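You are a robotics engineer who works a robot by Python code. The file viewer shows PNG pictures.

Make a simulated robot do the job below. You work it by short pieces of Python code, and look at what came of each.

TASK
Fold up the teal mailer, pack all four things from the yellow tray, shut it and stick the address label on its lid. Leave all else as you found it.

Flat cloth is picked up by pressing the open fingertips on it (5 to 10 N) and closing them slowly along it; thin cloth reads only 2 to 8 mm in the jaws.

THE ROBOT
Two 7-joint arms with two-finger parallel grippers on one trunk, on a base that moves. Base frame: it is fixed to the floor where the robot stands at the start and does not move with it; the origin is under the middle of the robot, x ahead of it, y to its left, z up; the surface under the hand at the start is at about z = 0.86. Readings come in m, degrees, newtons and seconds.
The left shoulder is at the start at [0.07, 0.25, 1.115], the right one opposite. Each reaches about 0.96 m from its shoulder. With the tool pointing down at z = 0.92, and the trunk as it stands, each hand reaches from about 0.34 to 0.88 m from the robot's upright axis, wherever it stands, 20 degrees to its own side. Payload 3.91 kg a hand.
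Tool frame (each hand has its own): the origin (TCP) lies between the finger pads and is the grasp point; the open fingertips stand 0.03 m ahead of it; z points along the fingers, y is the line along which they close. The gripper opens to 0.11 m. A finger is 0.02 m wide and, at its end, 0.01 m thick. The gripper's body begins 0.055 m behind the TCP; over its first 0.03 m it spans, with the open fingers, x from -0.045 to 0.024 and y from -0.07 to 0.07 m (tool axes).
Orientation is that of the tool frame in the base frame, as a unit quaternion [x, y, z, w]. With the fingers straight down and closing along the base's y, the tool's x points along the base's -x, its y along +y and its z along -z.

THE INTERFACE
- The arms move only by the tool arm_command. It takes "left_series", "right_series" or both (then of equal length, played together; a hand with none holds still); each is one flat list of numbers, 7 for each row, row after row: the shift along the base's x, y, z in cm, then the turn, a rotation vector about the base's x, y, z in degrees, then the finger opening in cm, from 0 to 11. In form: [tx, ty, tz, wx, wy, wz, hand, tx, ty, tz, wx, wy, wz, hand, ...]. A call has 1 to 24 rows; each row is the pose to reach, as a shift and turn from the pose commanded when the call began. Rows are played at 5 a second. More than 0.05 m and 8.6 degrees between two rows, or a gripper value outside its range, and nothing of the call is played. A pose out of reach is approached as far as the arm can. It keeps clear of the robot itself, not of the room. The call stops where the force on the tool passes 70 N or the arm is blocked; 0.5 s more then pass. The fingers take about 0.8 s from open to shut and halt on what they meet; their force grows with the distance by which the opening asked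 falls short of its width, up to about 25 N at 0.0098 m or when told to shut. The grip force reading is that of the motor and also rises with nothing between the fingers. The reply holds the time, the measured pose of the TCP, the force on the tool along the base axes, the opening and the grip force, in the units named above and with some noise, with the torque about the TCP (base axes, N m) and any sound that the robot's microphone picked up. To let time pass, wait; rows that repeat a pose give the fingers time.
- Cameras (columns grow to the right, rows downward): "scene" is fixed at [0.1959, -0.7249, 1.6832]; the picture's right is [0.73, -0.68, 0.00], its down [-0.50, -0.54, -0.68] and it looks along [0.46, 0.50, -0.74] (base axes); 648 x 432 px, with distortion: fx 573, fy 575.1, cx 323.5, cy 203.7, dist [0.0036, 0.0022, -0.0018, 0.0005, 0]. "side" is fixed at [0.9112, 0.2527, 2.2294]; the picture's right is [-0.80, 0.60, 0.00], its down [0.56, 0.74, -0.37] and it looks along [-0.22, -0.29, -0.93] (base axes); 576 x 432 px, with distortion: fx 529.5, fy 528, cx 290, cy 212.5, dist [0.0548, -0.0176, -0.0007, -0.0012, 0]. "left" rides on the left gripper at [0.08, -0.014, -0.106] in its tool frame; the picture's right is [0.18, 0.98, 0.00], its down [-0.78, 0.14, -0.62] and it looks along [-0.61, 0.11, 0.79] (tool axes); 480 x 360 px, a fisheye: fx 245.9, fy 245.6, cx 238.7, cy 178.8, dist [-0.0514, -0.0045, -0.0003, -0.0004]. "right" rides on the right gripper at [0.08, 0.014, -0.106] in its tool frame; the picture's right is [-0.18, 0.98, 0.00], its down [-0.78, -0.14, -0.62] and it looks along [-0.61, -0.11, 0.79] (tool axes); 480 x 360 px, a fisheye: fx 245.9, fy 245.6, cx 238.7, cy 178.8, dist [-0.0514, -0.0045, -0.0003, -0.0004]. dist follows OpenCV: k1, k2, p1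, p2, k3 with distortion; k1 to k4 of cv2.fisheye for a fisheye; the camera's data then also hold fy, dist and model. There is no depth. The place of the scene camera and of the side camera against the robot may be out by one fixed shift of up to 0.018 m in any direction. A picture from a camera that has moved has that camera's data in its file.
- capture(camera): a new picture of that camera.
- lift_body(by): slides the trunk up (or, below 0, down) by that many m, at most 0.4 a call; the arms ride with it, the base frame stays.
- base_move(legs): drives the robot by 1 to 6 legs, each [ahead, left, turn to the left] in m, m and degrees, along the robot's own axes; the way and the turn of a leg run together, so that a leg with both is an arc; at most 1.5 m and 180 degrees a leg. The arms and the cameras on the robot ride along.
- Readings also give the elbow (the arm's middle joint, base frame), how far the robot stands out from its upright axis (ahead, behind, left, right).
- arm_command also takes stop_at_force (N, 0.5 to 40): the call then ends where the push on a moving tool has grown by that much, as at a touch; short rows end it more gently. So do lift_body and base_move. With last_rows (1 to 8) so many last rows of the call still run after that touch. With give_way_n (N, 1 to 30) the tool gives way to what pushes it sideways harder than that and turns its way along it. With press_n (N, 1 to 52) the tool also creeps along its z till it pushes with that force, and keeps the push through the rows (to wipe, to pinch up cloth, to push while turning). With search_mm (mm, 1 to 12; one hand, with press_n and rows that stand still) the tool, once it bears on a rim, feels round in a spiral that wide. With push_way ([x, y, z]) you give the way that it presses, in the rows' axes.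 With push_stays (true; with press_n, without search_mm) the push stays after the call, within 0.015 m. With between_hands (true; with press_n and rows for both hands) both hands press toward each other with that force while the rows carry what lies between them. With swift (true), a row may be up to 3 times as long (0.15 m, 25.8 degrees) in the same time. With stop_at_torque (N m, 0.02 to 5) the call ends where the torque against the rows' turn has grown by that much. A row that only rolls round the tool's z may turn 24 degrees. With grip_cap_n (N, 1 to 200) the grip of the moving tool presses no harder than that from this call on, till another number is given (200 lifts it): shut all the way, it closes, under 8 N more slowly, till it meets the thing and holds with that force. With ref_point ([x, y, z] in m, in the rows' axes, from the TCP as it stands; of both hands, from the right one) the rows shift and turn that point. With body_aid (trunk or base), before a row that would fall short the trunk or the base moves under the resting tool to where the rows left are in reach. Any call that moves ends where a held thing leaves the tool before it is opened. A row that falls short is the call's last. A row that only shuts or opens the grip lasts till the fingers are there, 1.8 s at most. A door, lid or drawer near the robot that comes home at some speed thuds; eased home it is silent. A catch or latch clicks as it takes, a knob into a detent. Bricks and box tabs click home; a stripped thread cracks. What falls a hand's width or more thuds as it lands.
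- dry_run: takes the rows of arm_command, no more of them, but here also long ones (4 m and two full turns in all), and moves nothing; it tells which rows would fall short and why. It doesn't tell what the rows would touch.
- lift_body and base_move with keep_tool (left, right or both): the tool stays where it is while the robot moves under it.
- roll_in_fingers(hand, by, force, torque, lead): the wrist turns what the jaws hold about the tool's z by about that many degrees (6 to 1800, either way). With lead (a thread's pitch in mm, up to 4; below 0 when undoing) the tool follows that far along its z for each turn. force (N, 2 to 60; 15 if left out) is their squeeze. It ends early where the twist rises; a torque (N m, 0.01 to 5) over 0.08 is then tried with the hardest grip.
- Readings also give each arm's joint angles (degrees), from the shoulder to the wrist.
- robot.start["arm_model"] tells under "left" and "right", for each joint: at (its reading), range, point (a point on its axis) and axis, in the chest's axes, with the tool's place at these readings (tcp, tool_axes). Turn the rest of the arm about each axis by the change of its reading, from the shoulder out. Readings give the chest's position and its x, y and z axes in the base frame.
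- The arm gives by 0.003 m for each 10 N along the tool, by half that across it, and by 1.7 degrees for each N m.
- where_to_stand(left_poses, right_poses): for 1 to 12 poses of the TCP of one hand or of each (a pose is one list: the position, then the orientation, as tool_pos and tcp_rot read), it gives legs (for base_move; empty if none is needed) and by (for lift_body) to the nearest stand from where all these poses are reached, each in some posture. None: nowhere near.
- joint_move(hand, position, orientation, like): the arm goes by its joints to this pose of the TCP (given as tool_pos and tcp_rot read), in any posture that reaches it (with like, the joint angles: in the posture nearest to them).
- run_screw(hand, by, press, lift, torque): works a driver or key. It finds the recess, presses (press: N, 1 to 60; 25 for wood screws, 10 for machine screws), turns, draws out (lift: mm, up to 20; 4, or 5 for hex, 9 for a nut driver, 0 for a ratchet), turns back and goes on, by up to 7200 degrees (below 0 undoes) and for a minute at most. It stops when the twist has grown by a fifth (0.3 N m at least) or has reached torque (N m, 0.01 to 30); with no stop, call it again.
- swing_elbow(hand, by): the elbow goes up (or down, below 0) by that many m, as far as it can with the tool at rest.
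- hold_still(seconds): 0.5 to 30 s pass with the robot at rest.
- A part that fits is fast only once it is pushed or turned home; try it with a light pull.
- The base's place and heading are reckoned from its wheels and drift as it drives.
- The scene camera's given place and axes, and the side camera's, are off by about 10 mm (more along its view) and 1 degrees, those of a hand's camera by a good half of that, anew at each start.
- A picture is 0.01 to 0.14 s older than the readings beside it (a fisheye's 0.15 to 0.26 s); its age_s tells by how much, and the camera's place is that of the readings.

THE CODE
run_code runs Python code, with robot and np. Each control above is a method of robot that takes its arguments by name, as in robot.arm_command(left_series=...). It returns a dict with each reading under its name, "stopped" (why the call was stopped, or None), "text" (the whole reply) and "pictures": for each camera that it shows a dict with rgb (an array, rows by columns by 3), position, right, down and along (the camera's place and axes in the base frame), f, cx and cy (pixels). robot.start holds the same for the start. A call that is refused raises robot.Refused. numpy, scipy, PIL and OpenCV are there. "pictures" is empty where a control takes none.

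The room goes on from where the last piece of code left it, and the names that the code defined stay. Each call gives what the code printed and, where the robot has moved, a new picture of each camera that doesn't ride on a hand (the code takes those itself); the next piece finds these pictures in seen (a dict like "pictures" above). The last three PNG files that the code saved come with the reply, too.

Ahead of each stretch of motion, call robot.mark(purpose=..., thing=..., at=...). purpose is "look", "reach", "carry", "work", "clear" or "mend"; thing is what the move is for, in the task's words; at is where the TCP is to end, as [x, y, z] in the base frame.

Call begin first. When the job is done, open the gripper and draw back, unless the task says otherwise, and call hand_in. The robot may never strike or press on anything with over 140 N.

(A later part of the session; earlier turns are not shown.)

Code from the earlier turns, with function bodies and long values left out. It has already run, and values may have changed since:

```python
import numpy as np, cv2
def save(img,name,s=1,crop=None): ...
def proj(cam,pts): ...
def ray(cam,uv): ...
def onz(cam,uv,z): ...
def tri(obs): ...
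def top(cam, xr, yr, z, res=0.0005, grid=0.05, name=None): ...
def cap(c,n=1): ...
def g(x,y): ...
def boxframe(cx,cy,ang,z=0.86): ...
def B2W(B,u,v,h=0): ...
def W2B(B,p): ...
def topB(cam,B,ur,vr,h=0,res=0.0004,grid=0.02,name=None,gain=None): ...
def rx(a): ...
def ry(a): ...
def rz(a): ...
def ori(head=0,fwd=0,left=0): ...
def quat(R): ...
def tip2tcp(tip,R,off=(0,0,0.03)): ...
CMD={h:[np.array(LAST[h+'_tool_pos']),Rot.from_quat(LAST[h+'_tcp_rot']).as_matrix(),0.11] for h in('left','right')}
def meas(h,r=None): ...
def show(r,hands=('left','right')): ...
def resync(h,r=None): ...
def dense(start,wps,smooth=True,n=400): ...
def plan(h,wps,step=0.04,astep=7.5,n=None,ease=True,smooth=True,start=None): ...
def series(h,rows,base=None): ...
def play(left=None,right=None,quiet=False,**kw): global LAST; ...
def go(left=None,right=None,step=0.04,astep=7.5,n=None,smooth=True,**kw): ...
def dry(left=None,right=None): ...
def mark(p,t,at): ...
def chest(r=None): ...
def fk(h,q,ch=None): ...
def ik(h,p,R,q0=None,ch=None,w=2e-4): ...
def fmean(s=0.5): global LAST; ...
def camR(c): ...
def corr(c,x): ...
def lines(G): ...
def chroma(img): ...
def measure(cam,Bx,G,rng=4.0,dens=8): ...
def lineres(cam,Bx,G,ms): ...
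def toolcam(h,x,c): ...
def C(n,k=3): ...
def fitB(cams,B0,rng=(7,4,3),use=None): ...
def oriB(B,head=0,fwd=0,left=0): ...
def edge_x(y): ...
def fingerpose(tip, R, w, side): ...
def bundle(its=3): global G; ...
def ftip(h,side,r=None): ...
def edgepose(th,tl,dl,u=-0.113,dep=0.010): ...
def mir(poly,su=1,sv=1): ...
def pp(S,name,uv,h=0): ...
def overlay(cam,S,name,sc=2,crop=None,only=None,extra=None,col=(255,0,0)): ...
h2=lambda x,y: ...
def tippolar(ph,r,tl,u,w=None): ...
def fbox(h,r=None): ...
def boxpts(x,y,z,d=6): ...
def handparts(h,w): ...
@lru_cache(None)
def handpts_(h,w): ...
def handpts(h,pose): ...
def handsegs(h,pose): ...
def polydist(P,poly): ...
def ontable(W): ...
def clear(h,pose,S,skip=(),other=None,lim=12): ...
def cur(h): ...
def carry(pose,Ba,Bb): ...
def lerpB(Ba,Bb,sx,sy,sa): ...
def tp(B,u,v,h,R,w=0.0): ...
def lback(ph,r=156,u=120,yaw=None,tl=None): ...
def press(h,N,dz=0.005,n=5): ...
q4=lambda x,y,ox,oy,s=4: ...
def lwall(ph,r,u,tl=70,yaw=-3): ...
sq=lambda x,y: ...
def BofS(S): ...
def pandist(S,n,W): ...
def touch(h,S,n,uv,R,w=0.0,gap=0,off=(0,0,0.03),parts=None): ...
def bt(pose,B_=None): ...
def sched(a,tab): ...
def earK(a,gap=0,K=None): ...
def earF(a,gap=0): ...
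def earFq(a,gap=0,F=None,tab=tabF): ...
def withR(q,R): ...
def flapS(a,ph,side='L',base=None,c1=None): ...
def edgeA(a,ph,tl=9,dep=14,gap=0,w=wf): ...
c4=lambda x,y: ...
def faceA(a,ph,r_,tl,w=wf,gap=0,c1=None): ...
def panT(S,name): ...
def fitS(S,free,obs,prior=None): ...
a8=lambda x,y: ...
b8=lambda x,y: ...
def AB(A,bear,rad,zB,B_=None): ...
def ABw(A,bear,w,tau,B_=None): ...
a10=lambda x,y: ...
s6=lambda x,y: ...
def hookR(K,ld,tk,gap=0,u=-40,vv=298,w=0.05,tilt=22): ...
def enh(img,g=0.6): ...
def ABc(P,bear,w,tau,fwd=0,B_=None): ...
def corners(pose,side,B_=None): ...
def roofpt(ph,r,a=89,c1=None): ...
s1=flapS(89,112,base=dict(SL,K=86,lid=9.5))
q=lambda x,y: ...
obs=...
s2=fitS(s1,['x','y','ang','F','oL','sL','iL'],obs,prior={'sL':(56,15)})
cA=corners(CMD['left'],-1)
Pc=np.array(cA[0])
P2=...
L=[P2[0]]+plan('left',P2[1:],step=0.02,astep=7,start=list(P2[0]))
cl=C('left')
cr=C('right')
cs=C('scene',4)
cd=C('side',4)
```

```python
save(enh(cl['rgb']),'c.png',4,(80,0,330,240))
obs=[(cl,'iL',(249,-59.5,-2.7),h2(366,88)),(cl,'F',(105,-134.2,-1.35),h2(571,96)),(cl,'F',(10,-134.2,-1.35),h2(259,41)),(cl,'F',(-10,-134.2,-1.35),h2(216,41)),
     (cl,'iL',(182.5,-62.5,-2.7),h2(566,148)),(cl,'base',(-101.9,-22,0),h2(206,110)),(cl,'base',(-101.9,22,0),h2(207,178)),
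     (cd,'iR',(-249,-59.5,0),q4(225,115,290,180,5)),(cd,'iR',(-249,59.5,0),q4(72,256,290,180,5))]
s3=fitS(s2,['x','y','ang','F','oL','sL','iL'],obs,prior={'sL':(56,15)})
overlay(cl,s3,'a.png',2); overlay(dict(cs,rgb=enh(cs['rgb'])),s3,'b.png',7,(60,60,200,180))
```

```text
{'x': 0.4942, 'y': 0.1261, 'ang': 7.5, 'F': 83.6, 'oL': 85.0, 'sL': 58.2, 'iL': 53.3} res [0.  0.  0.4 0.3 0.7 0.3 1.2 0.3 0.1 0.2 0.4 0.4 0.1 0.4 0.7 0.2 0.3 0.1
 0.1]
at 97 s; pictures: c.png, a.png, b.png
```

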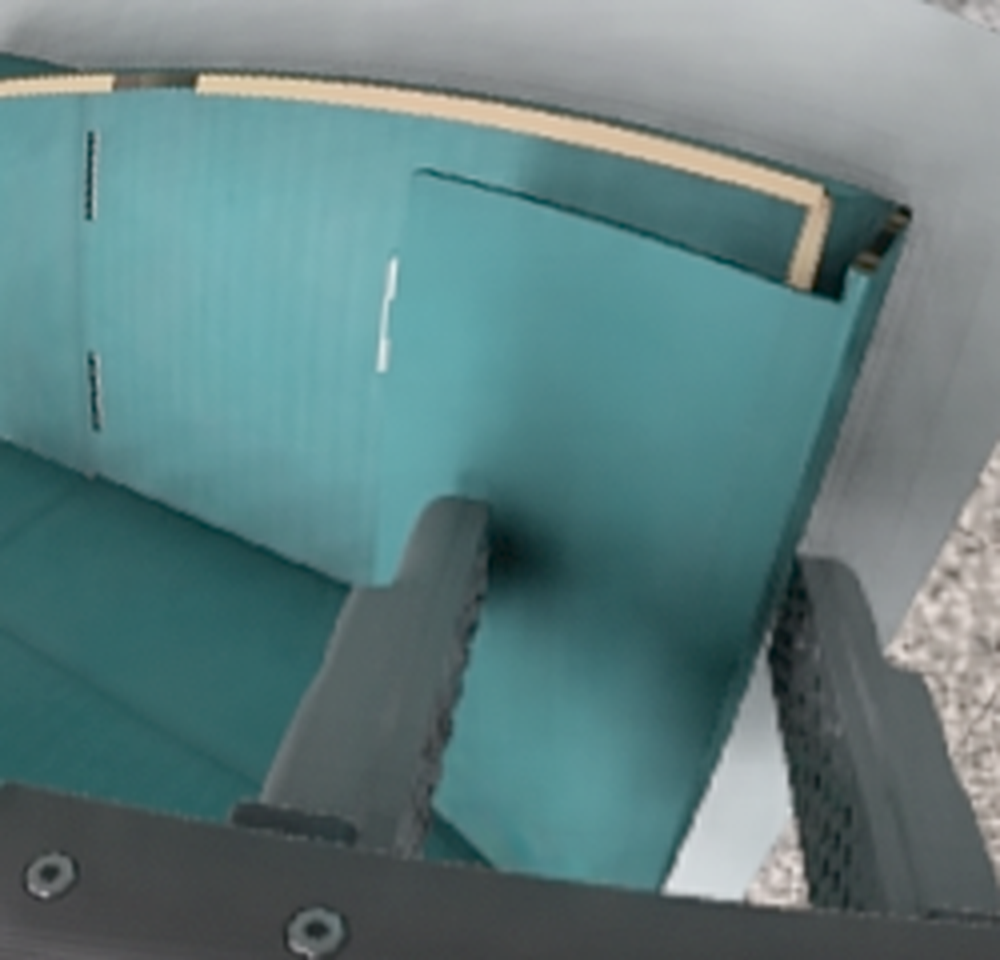

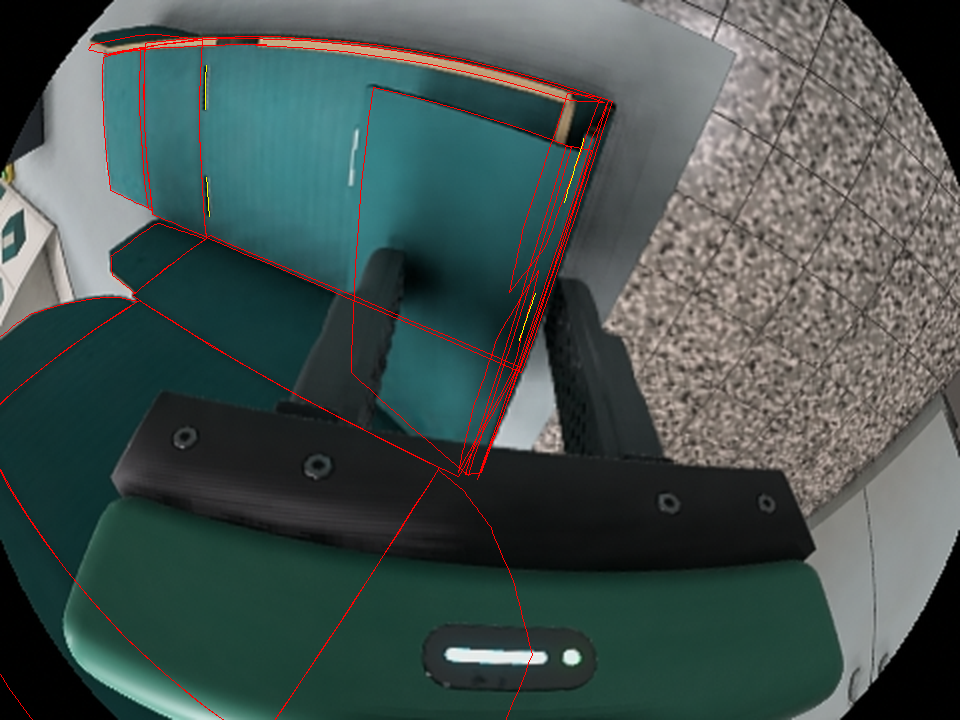

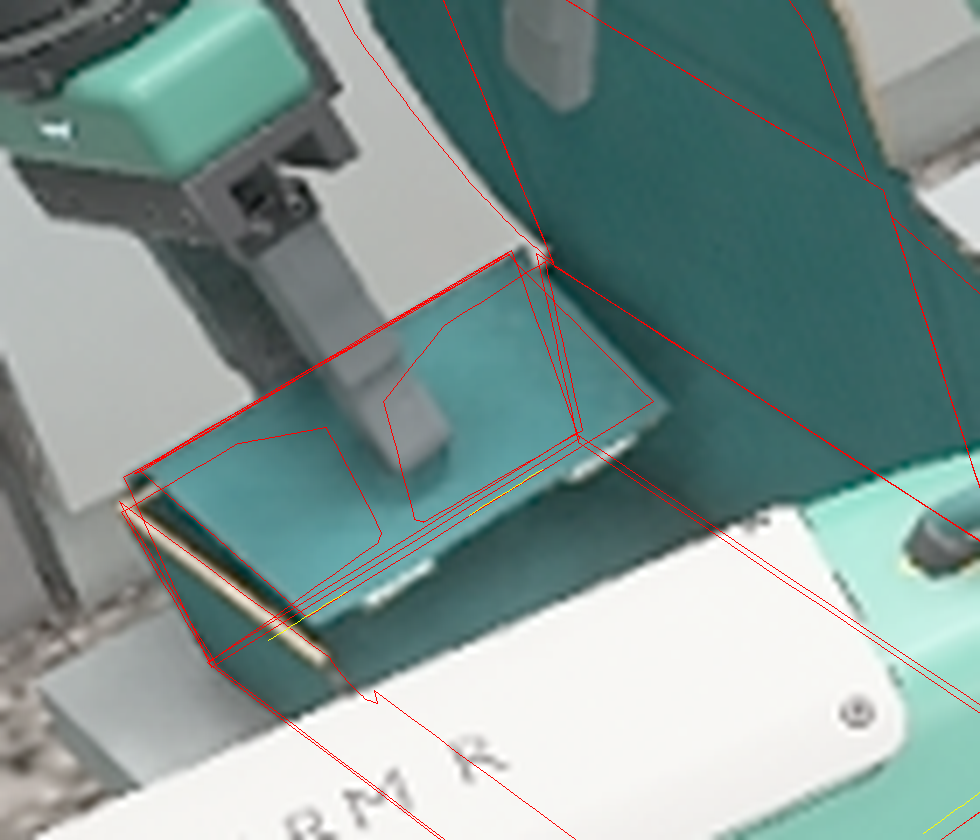

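```python
sc=dict(s3); SL=dict(s3); BL=BofS(s3); B=BofS(s3)
cA=corners(CMD['left'],-1); print(cA,corners(CMD['left'],1), roofpt(111.5,37,85,58))
vv=cA[0][1]
def closeL(ph,a,tau,r_=37,dz=0,dw=0):
    A=roofpt(ph,r_,a); A[1]=vv; A[2]+=dz+1.2
    w=30
    for i in range(3):
        zB=A[2]-w*np.sin(np.radians(tau)); uB=108.95+max(zB,0)/np.tan(np.radians(a)); w=(uB-A[0])/np.cos(np.radians(tau))
    return ABc(A,0,w+dw,tau,5)
L=[closeL(120,86.5,17),closeL(132,88,11.5),closeL(145,89.5,6),closeL(157,90,2),closeL(168,90,0,dz=0.5),closeL(176,90,0,dz=1.5)]
e=closeL(180,90,0,dz=2.5); L+=[(e[0],e[1],0.004)]*2
for p in L: print(corners(p,-1),corners(p,1),round(p[2],4))
mark('work','left side wall of the teal mailer',L[-1][0])
r=play(left=L)
cl=C('left'); cr=C('right'); cs=C('scene',4); cd=C('side',4)
s4=flapS(90,180,base=s3)
overlay(cl,s4,'a.png',2); save(enh(cr['rgb']),'b.png',7,(130,10,270,120)); save(enh(cs['rgb']),'c.png',7,(60,60,200,180))
print(fbox('left'),corners(cur('left'),-1),corners(cur('left'),1))
```

```text
[[71.2, 6.7, 58.0], [70.4, -13.3, 56.3]] [[112.5, 6.4, 41.4], [111.7, -13.6, 39.7]] [72.5 -0.  61.5]
[[72.6, 6.7, 56.4], [72.3, -13.2, 54.7]] [[111.7, 7.2, 44.5], [111.4, -12.7, 42.8]] 0.0409
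[[74.9, 6.7, 48.3], [74.7, -13.2, 46.6]] [[110.4, 7.0, 41.1], [110.2, -12.9, 39.4]] 0.0362
[[79.4, 6.7, 40.9], [79.3, -13.2, 39.2]] [[109.3, 6.8, 37.8], [109.2, -13.1, 36.0]] 0.03
[[85.5, 6.7, 36.0], [85.5, -13.2, 34.3]] [[109.0, 6.7, 35.2], [108.9, -13.2, 33.4]] 0.0235
[[92.1, 6.7, 33.5], [92.1, -13.2, 31.8]] [[108.9, 6.7, 33.5], [108.9, -13.2, 31.8]] 0.0169
[[97.2, 6.7, 33.2], [97.2, -13.2, 31.5]] [[109.0, 6.7, 33.2], [109.0, -13.2, 31.5]] 0.0118
[[102.3, 6.7, 33.7], [102.3, -13.2, 32.0]] [[106.3, 6.7, 33.7], [106.3, -13.2, 32.0]] 0.004
[[102.3, 6.7, 33.7], [102.3, -13.2, 32.0]] [[106.3, 6.7, 33.7], [106.3, -13.2, 32.0]] 0.004
!! off left [-0.0001 -0.0029  0.0029] 0.5
t=99.2 stopped=None
 left tcp [0.4747 0.2259 0.9288] tip [0.4773 0.226  0.8989] F [-0.3, -3.0, 7.2] T [-0.57, -0.34, -0.05] w 0.0169 g 23.7 q [79.3, 54.8, -92.6, 124.4, -106.5, 82.6, -101.7]
 right tcp [0.5393 0.0793 1.1206] tip [0.5373 0.0904 1.0928] F [0.4, -0.3, -0.4] T [-0.02, 0.01, -0.01] w 0.0506 g 0.3 q [97.5, 17.1, -86.0, 95.1, -74.3, 74.9, -22.1]
 | left joints allow a turn about the tool's z of: [70.0, -280.0]
[ 2.93542143  0.68796875 -7.2       ] [[92.8, 6.2, 36.6], [92.8, -13.8, 34.9]] [[109.7, 6.2, 36.5], [109.7, -13.7, 34.8]]
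at 99 s; pictures: scene, side, a.png, b.png, c.png
```

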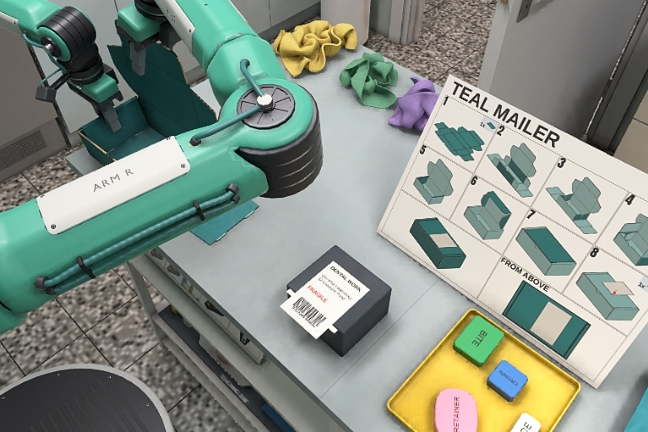

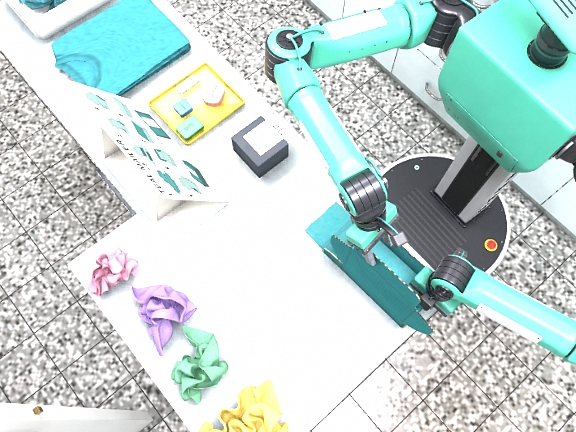

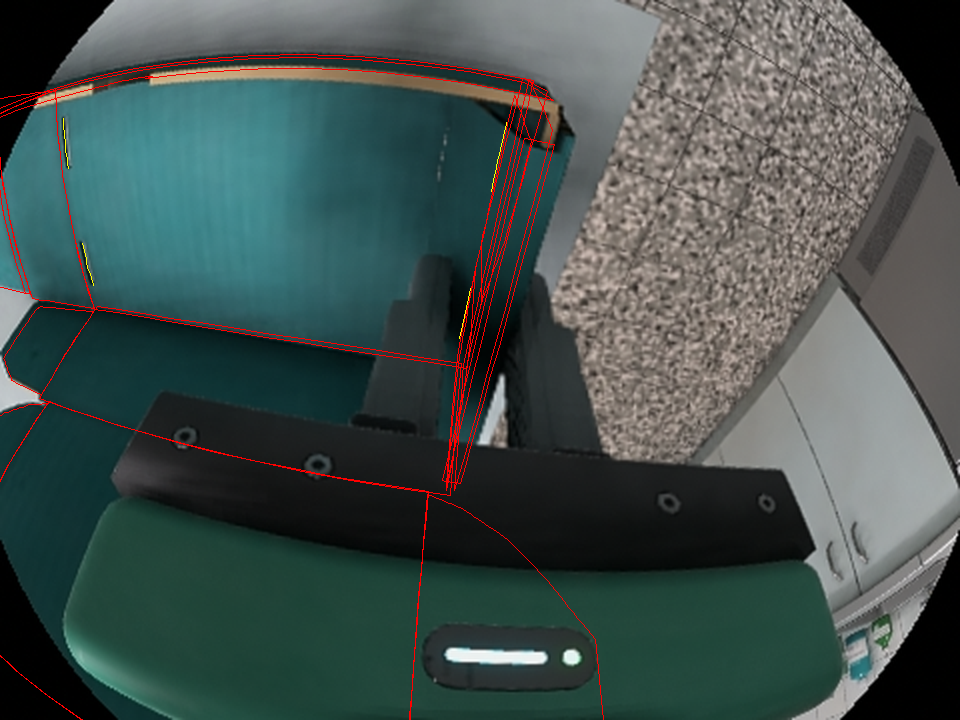

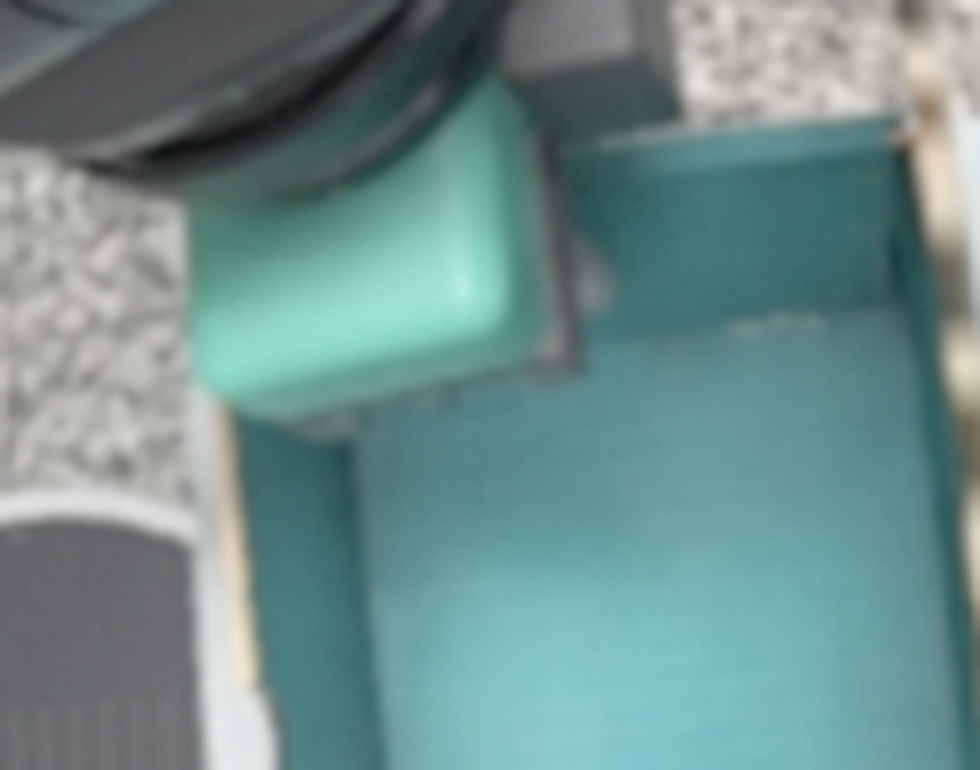

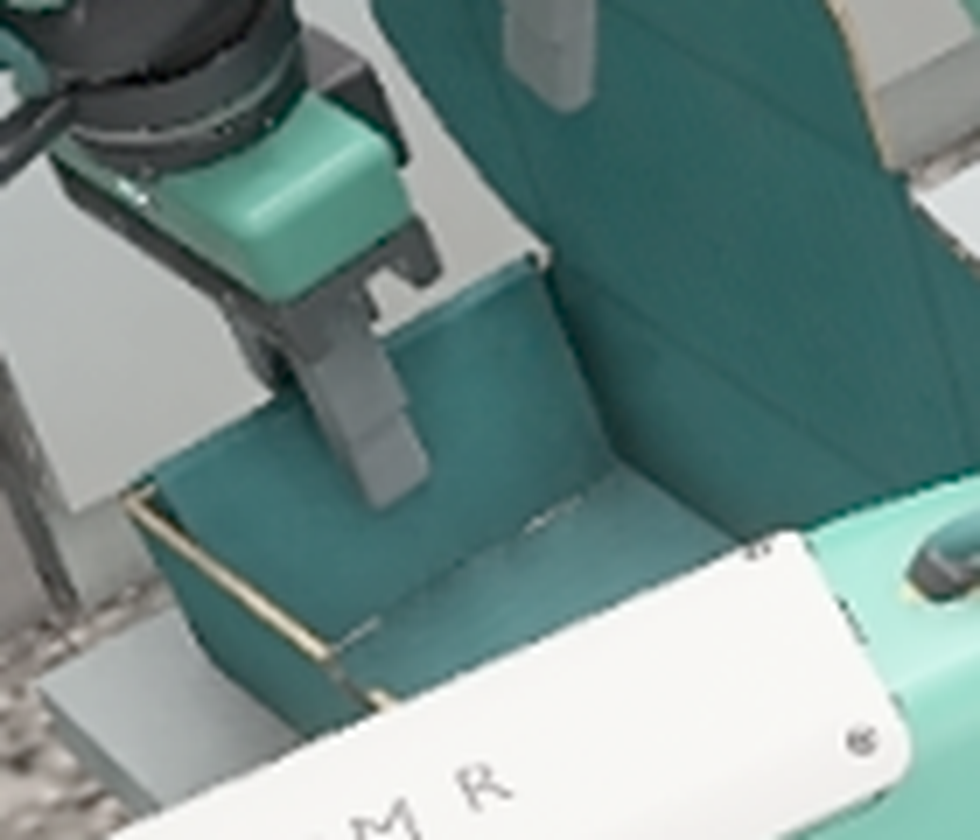

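```python
cl=C('left',6)
save(enh(cl['rgb'],0.5),'a.png',9,(200,30,310,130))
save(enh(cs['rgb'],0.5),'b.png',11,(72,88,162,163))
overlay(dict(cl,rgb=enh(cl['rgb'],0.5)),flapS(88,162,base=s3,c1=78),'c.png',9,(200,30,310,130),only=['base','iL','sL','oL','F'])
```

```text
at 99 s; pictures: a.png, b.png, c.png
```

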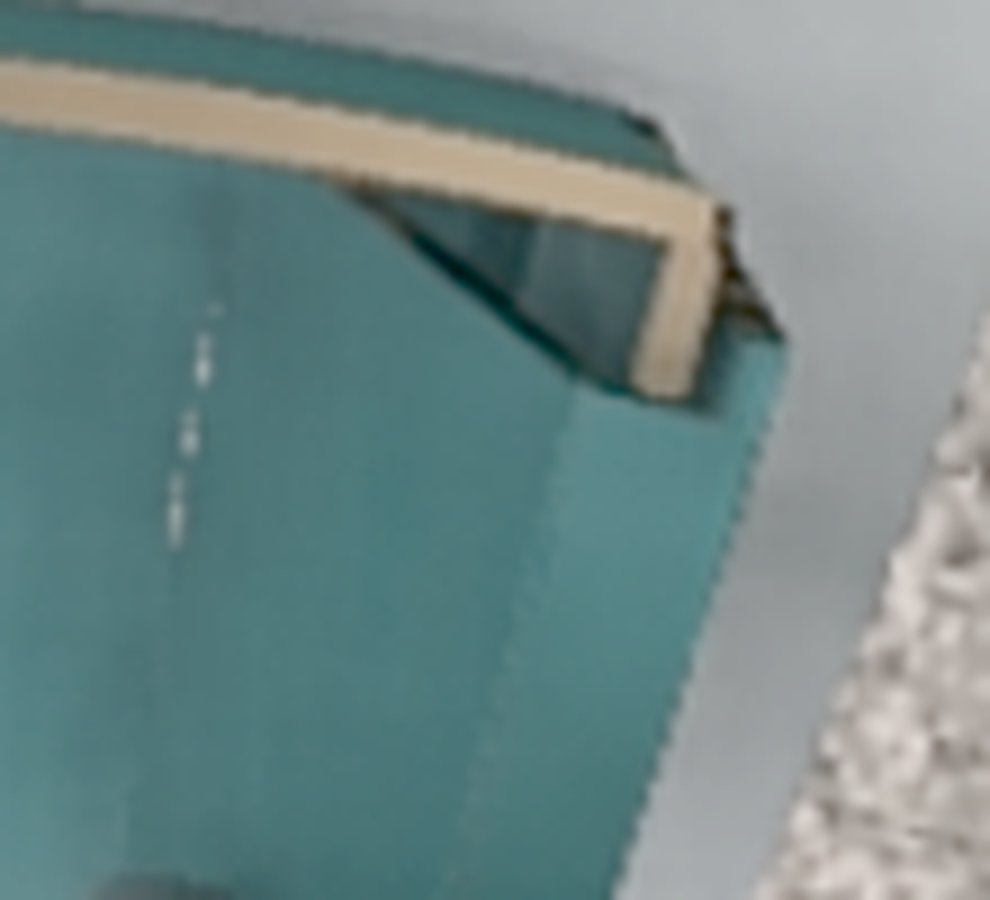

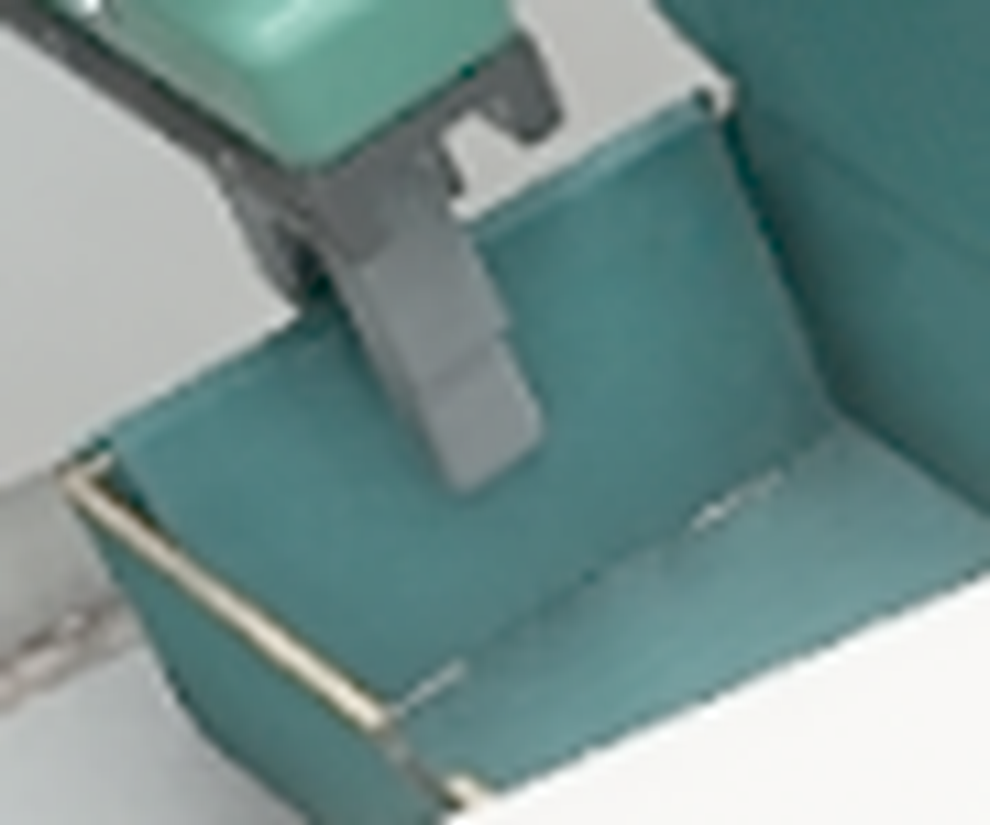

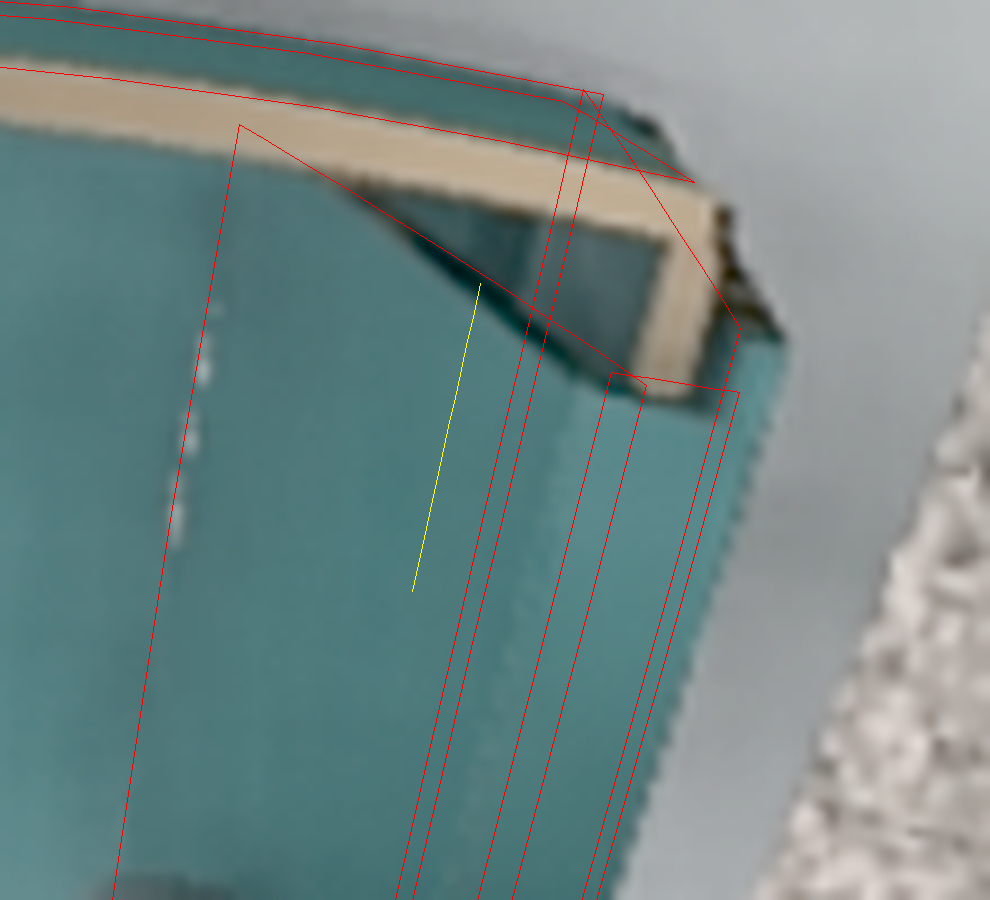

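```python
def clampL(w,z,uB=109.3,cmdw=None):
    p=ABc([uB-w,vv,z],0,w,0,5); return (p[0],p[1],p[2] if cmdw is None else cmdw)
L=[clampL(20.5,35),clampL(25,27),clampL(29,17),clampL(32,9),clampL(27,10.5),clampL(20,10.5),clampL(13,10.5),clampL(9,10.5,cmdw=0.003),clampL(9,10.5,cmdw=0.003)]
print(clear('left',L[3],s4,skip=('oL','sL','iL','eFL','eKL'),other=cur('right'),lim=20))
mark('mend','left side wall of the teal mailer',L[-1][0])
r=play(left=L)
cl=C('left'); cr=C('right'); cs=C('scene',4)
overlay(dict(cl,rgb=enh(cl['rgb'],0.6)),s4,'a.png',2,only=['base']); save(enh(cl['rgb'],0.5),'b.png',8,(190,10,310,130)); save(enh(cs['rgb']),'c.png',7,(60,60,200,180))
print(fbox('left'),corners(cur('left'),-1),corners(cur('left'),1))
```

```text
['tip+/base 7', 'tip+/table 9', 'tip-/base 7', 'tip-/table 9']
t=101.1 stopped=None
 left tcp [0.4748 0.2307 0.9033] tip [0.4773 0.2312 0.8734] F [0.4, -1.6, 3.3] T [-0.16, 0.05, -0.01] w 0.0092 g 13.4 q [76.9, 54.2, -94.0, 123.2, -109.6, 81.3, -101.9]
 right tcp [0.5398 0.0792 1.1195] tip [0.5378 0.0903 1.0917] F [0.3, 0.4, -0.5] T [0.0, 0.0, -0.02] w 0.0507 g 0.3 q [97.5, 17.1, -86.0, 95.0, -74.3, 74.9, -22.1]
 | left joints allow a turn about the tool's z of: [70.0, -280.0]
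[ 1.63845543 -0.1883184  -3.3       ] [[101.8, 6.9, 11.0], [101.9, -13.1, 9.3]] [[111.0, 6.9, 11.1], [111.1, -13.0, 9.4]]
at 101 s; pictures: scene, side, a.png, b.png, c.png
```

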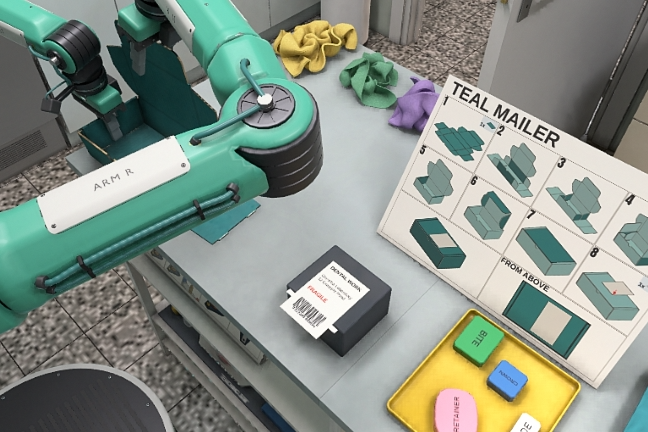

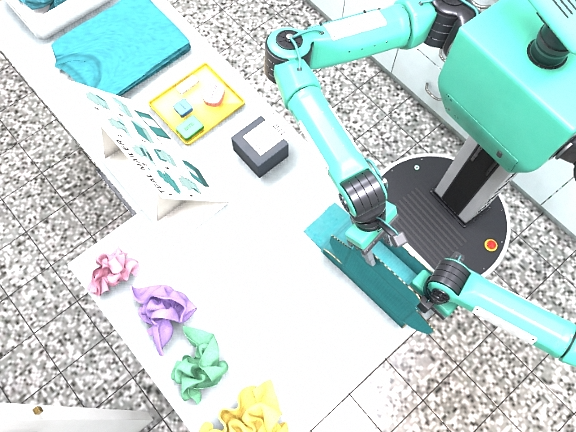

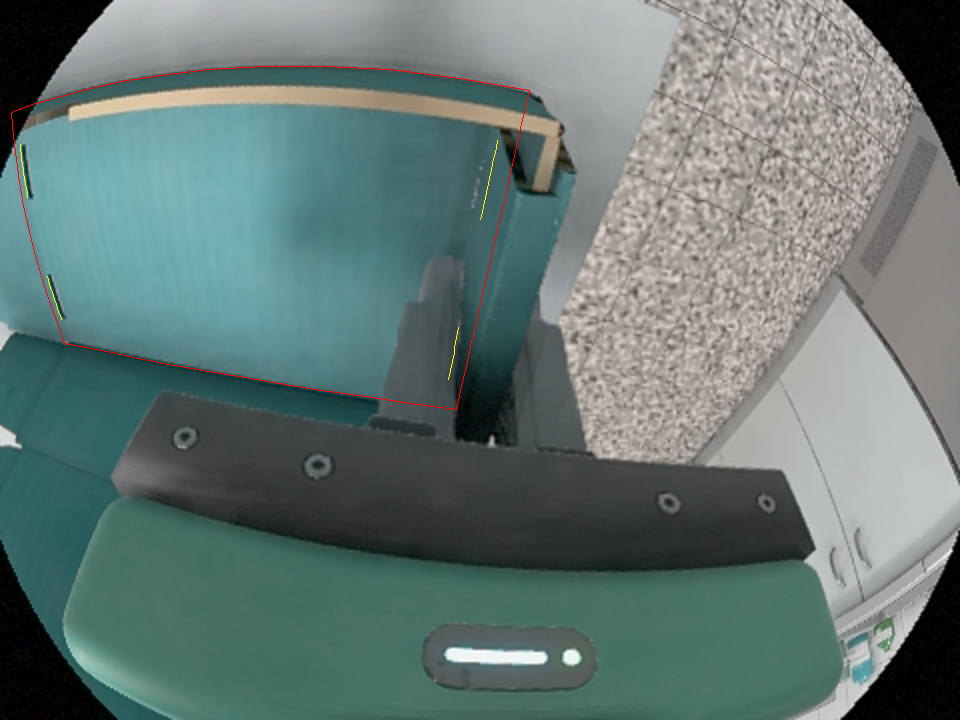

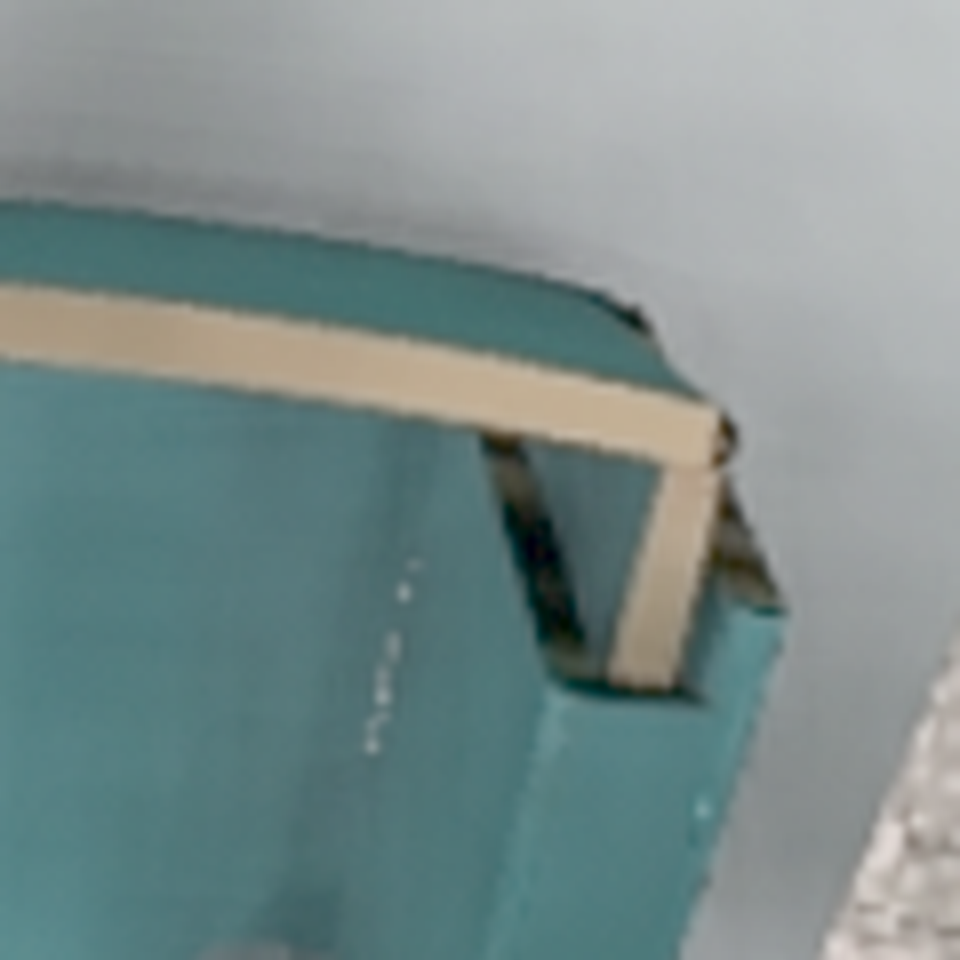

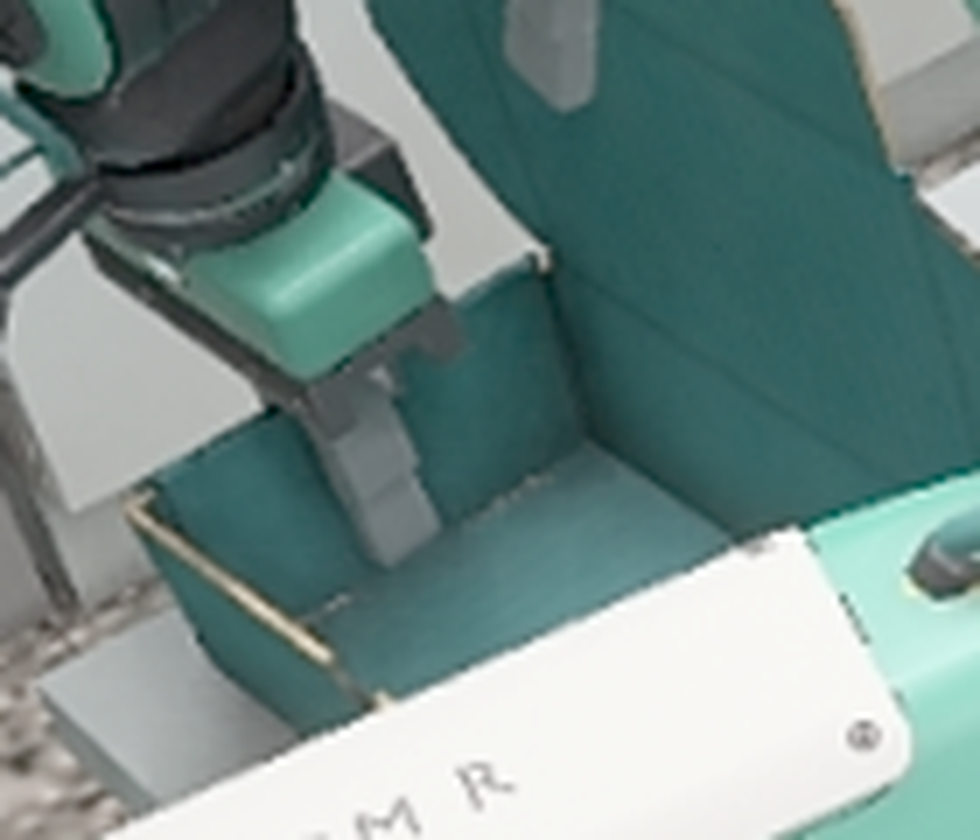

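```python
L=[clampL(9,10.5,cmdw=0.0),clampL(9,8,cmdw=0.0),clampL(9,5,cmdw=0.0),clampL(9,5,cmdw=0.0)]
mark('work','left side wall of the teal mailer',L[-1][0])
r=play(left=L)
cl=C('left',5); cs=C('scene',4)
overlay(dict(cl,rgb=enh(cl['rgb'],0.6)),s4,'a.png',2,only=['base']); save(enh(cl['rgb'],0.5),'b.png',8,(190,10,310,130)); save(enh(cs['rgb']),'c.png',7,(60,60,200,180))
print(fbox('left'),corners(cur('left'),-1),corners(cur('left'),1))
```

```text
!! off left [0.0001 0.0017 0.006 ] 0.3
t=102.1 stopped=None
 left tcp [0.4748 0.231  0.9032] tip [0.4772 0.2314 0.8733] F [1.1, -0.2, 16.2] T [-0.13, 0.31, -0.16] w 0.0088 g 25.1 q [76.7, 54.3, -93.9, 123.0, -109.5, 81.2, -101.8]
 right tcp [0.5385 0.0785 1.1219] tip [0.5365 0.0896 1.0941] F [0.0, 0.0, 0.0] T [-0.01, -0.03, 0.0] w 0.0506 g 0.0 q [97.4, 17.1, -86.0, 95.0, -74.3, 74.9, -22.2]
 | left joints allow a turn about the tool's z of: [70.0, -280.0]
[  0.34148942  -1.06460555 -16.2       ] [[102.2, 6.9, 10.9], [102.2, -13.1, 9.3]] [[111.0, 6.8, 10.9], [111.0, -13.1, 9.3]]
at 102 s; pictures: scene, side, a.png, b.png, c.png
```

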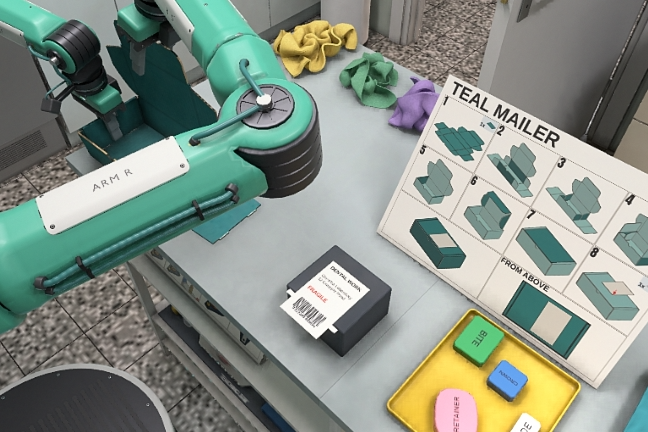

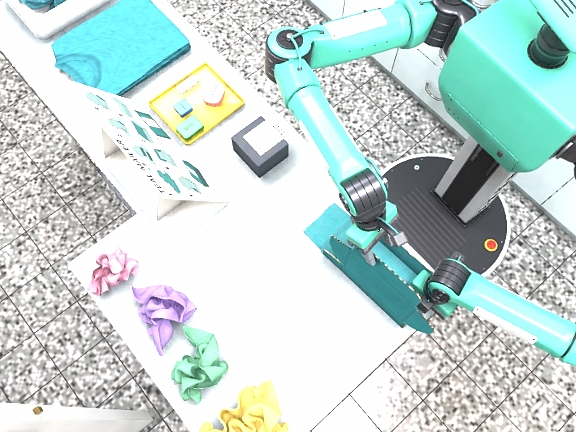

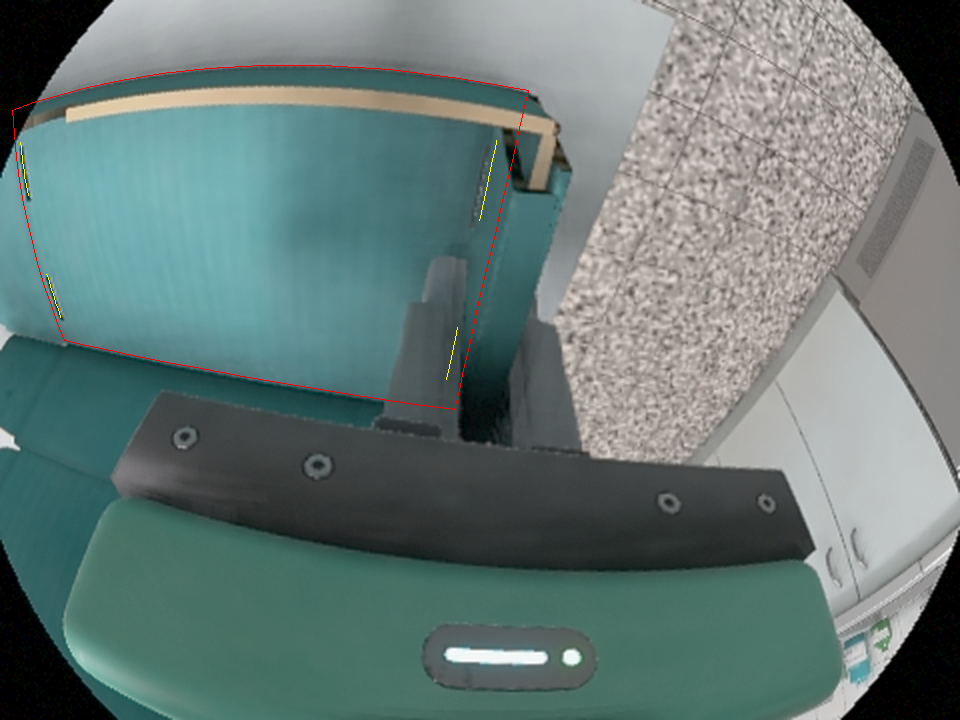

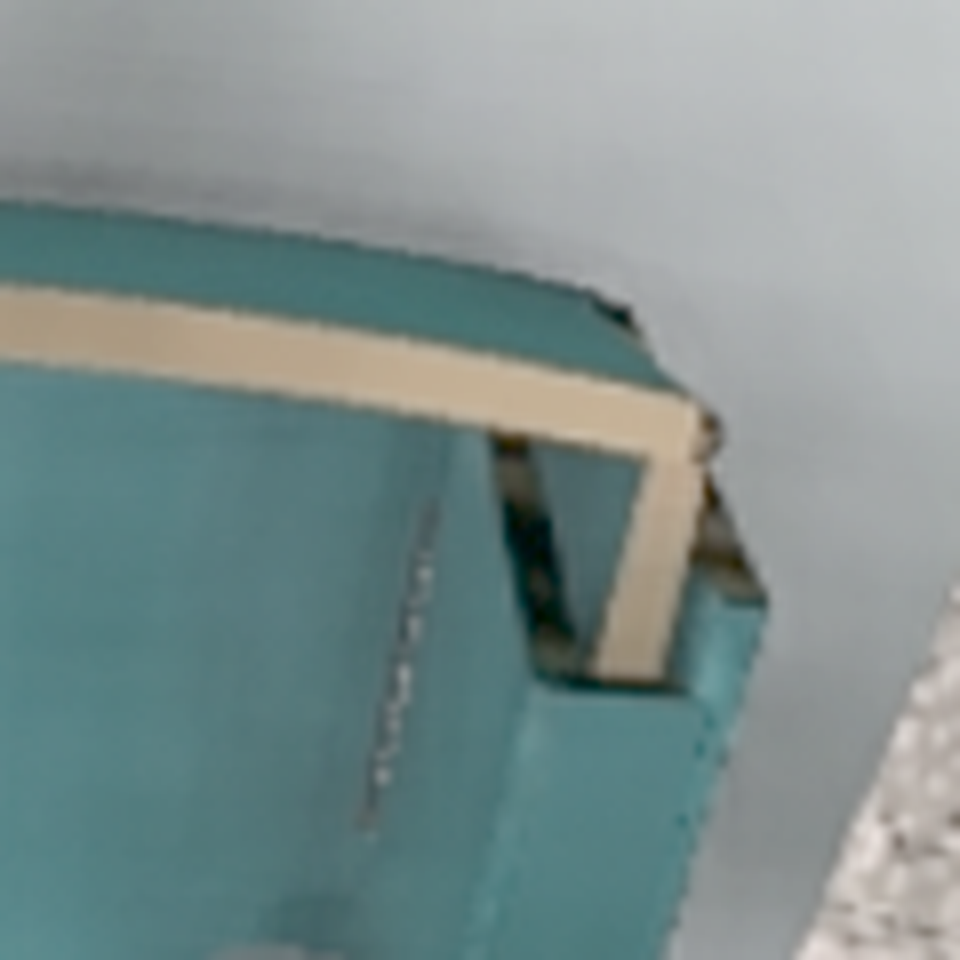

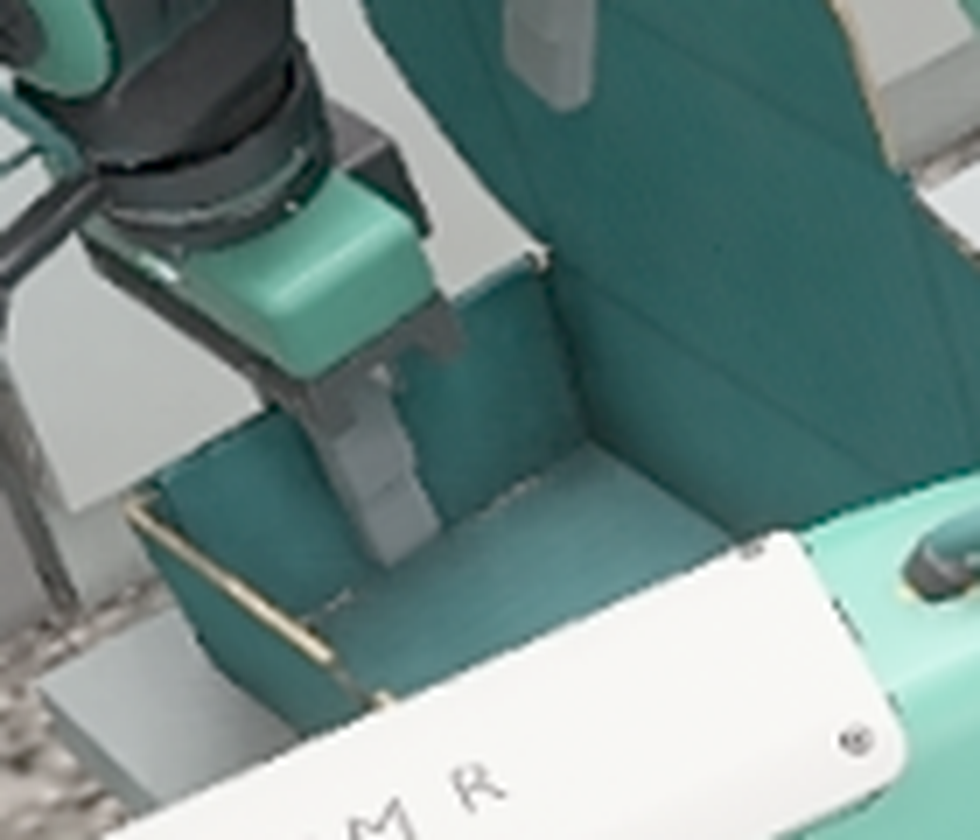

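```python
L=[clampL(9,1,cmdw=0.0),clampL(9,-4,cmdw=0.0),clampL(9,-4,cmdw=0.0)]
r=play(left=L); print(r['text'][-300:])
cl=C('left',5); cs=C('scene',4)
save(enh(cl['rgb'],0.5),'b.png',8,(190,10,310,130)); save(enh(cs['rgb']),'c.png',7,(60,60,200,180))
print(fbox('left'),corners(cur('left'),-1),corners(cur('left'),1))
```

```text
!! off left [-0.     -0.0011  0.0115] 0.4
t=102.9 stopped=None
 left tcp [0.4747 0.2282 0.8997] tip [0.4774 0.2287 0.8698] F [-1.1, 2.1, 30.0] T [0.08, 0.04, -0.1] w 0.0092 g 25.2 q [76.4, 54.1, -94.0, 122.7, -110.2, 81.1, -101.7]
 right tcp [0.5382 0.0783 1.1196] tip [0.5362 0.0894 1.0918] F [-0.3, -0.4, 0.1] T [-0.01, 0.0, -0.01] w 0.0507 g 0.3 q [97.3, 17.1, -86.0, 94.8, -74.3, 74.9, -22.3]
 | left joints allow a turn about the tool's z of: [70.0, -280.0]
 | heard: click, click
l's z of: [70.0, -280.0]
trunk travel left (down, up): [-0.647, 0.293]
robot x, y, heading: [0.0008, 0.0024, -0.2]
stands out: [0.604, 0.29, 0.633, 0.413]
chest position: [0.0014, 0.0005, 1.2087]
chest axes: [[1.0, 0.0001, -0.0017], [-0.0001, 1.0, -0.0001], [0.0017, 0.0001, 1.0]]
heard: click, click
[ -2.22532268   0.81727533 -30.        ] [[99.4, 6.6, 7.5], [99.3, -13.3, 5.7]] [[108.6, 6.6, 7.6], [108.5, -13.3, 5.7]]
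at 103 s; pictures: scene, side, b.png, c.png
```

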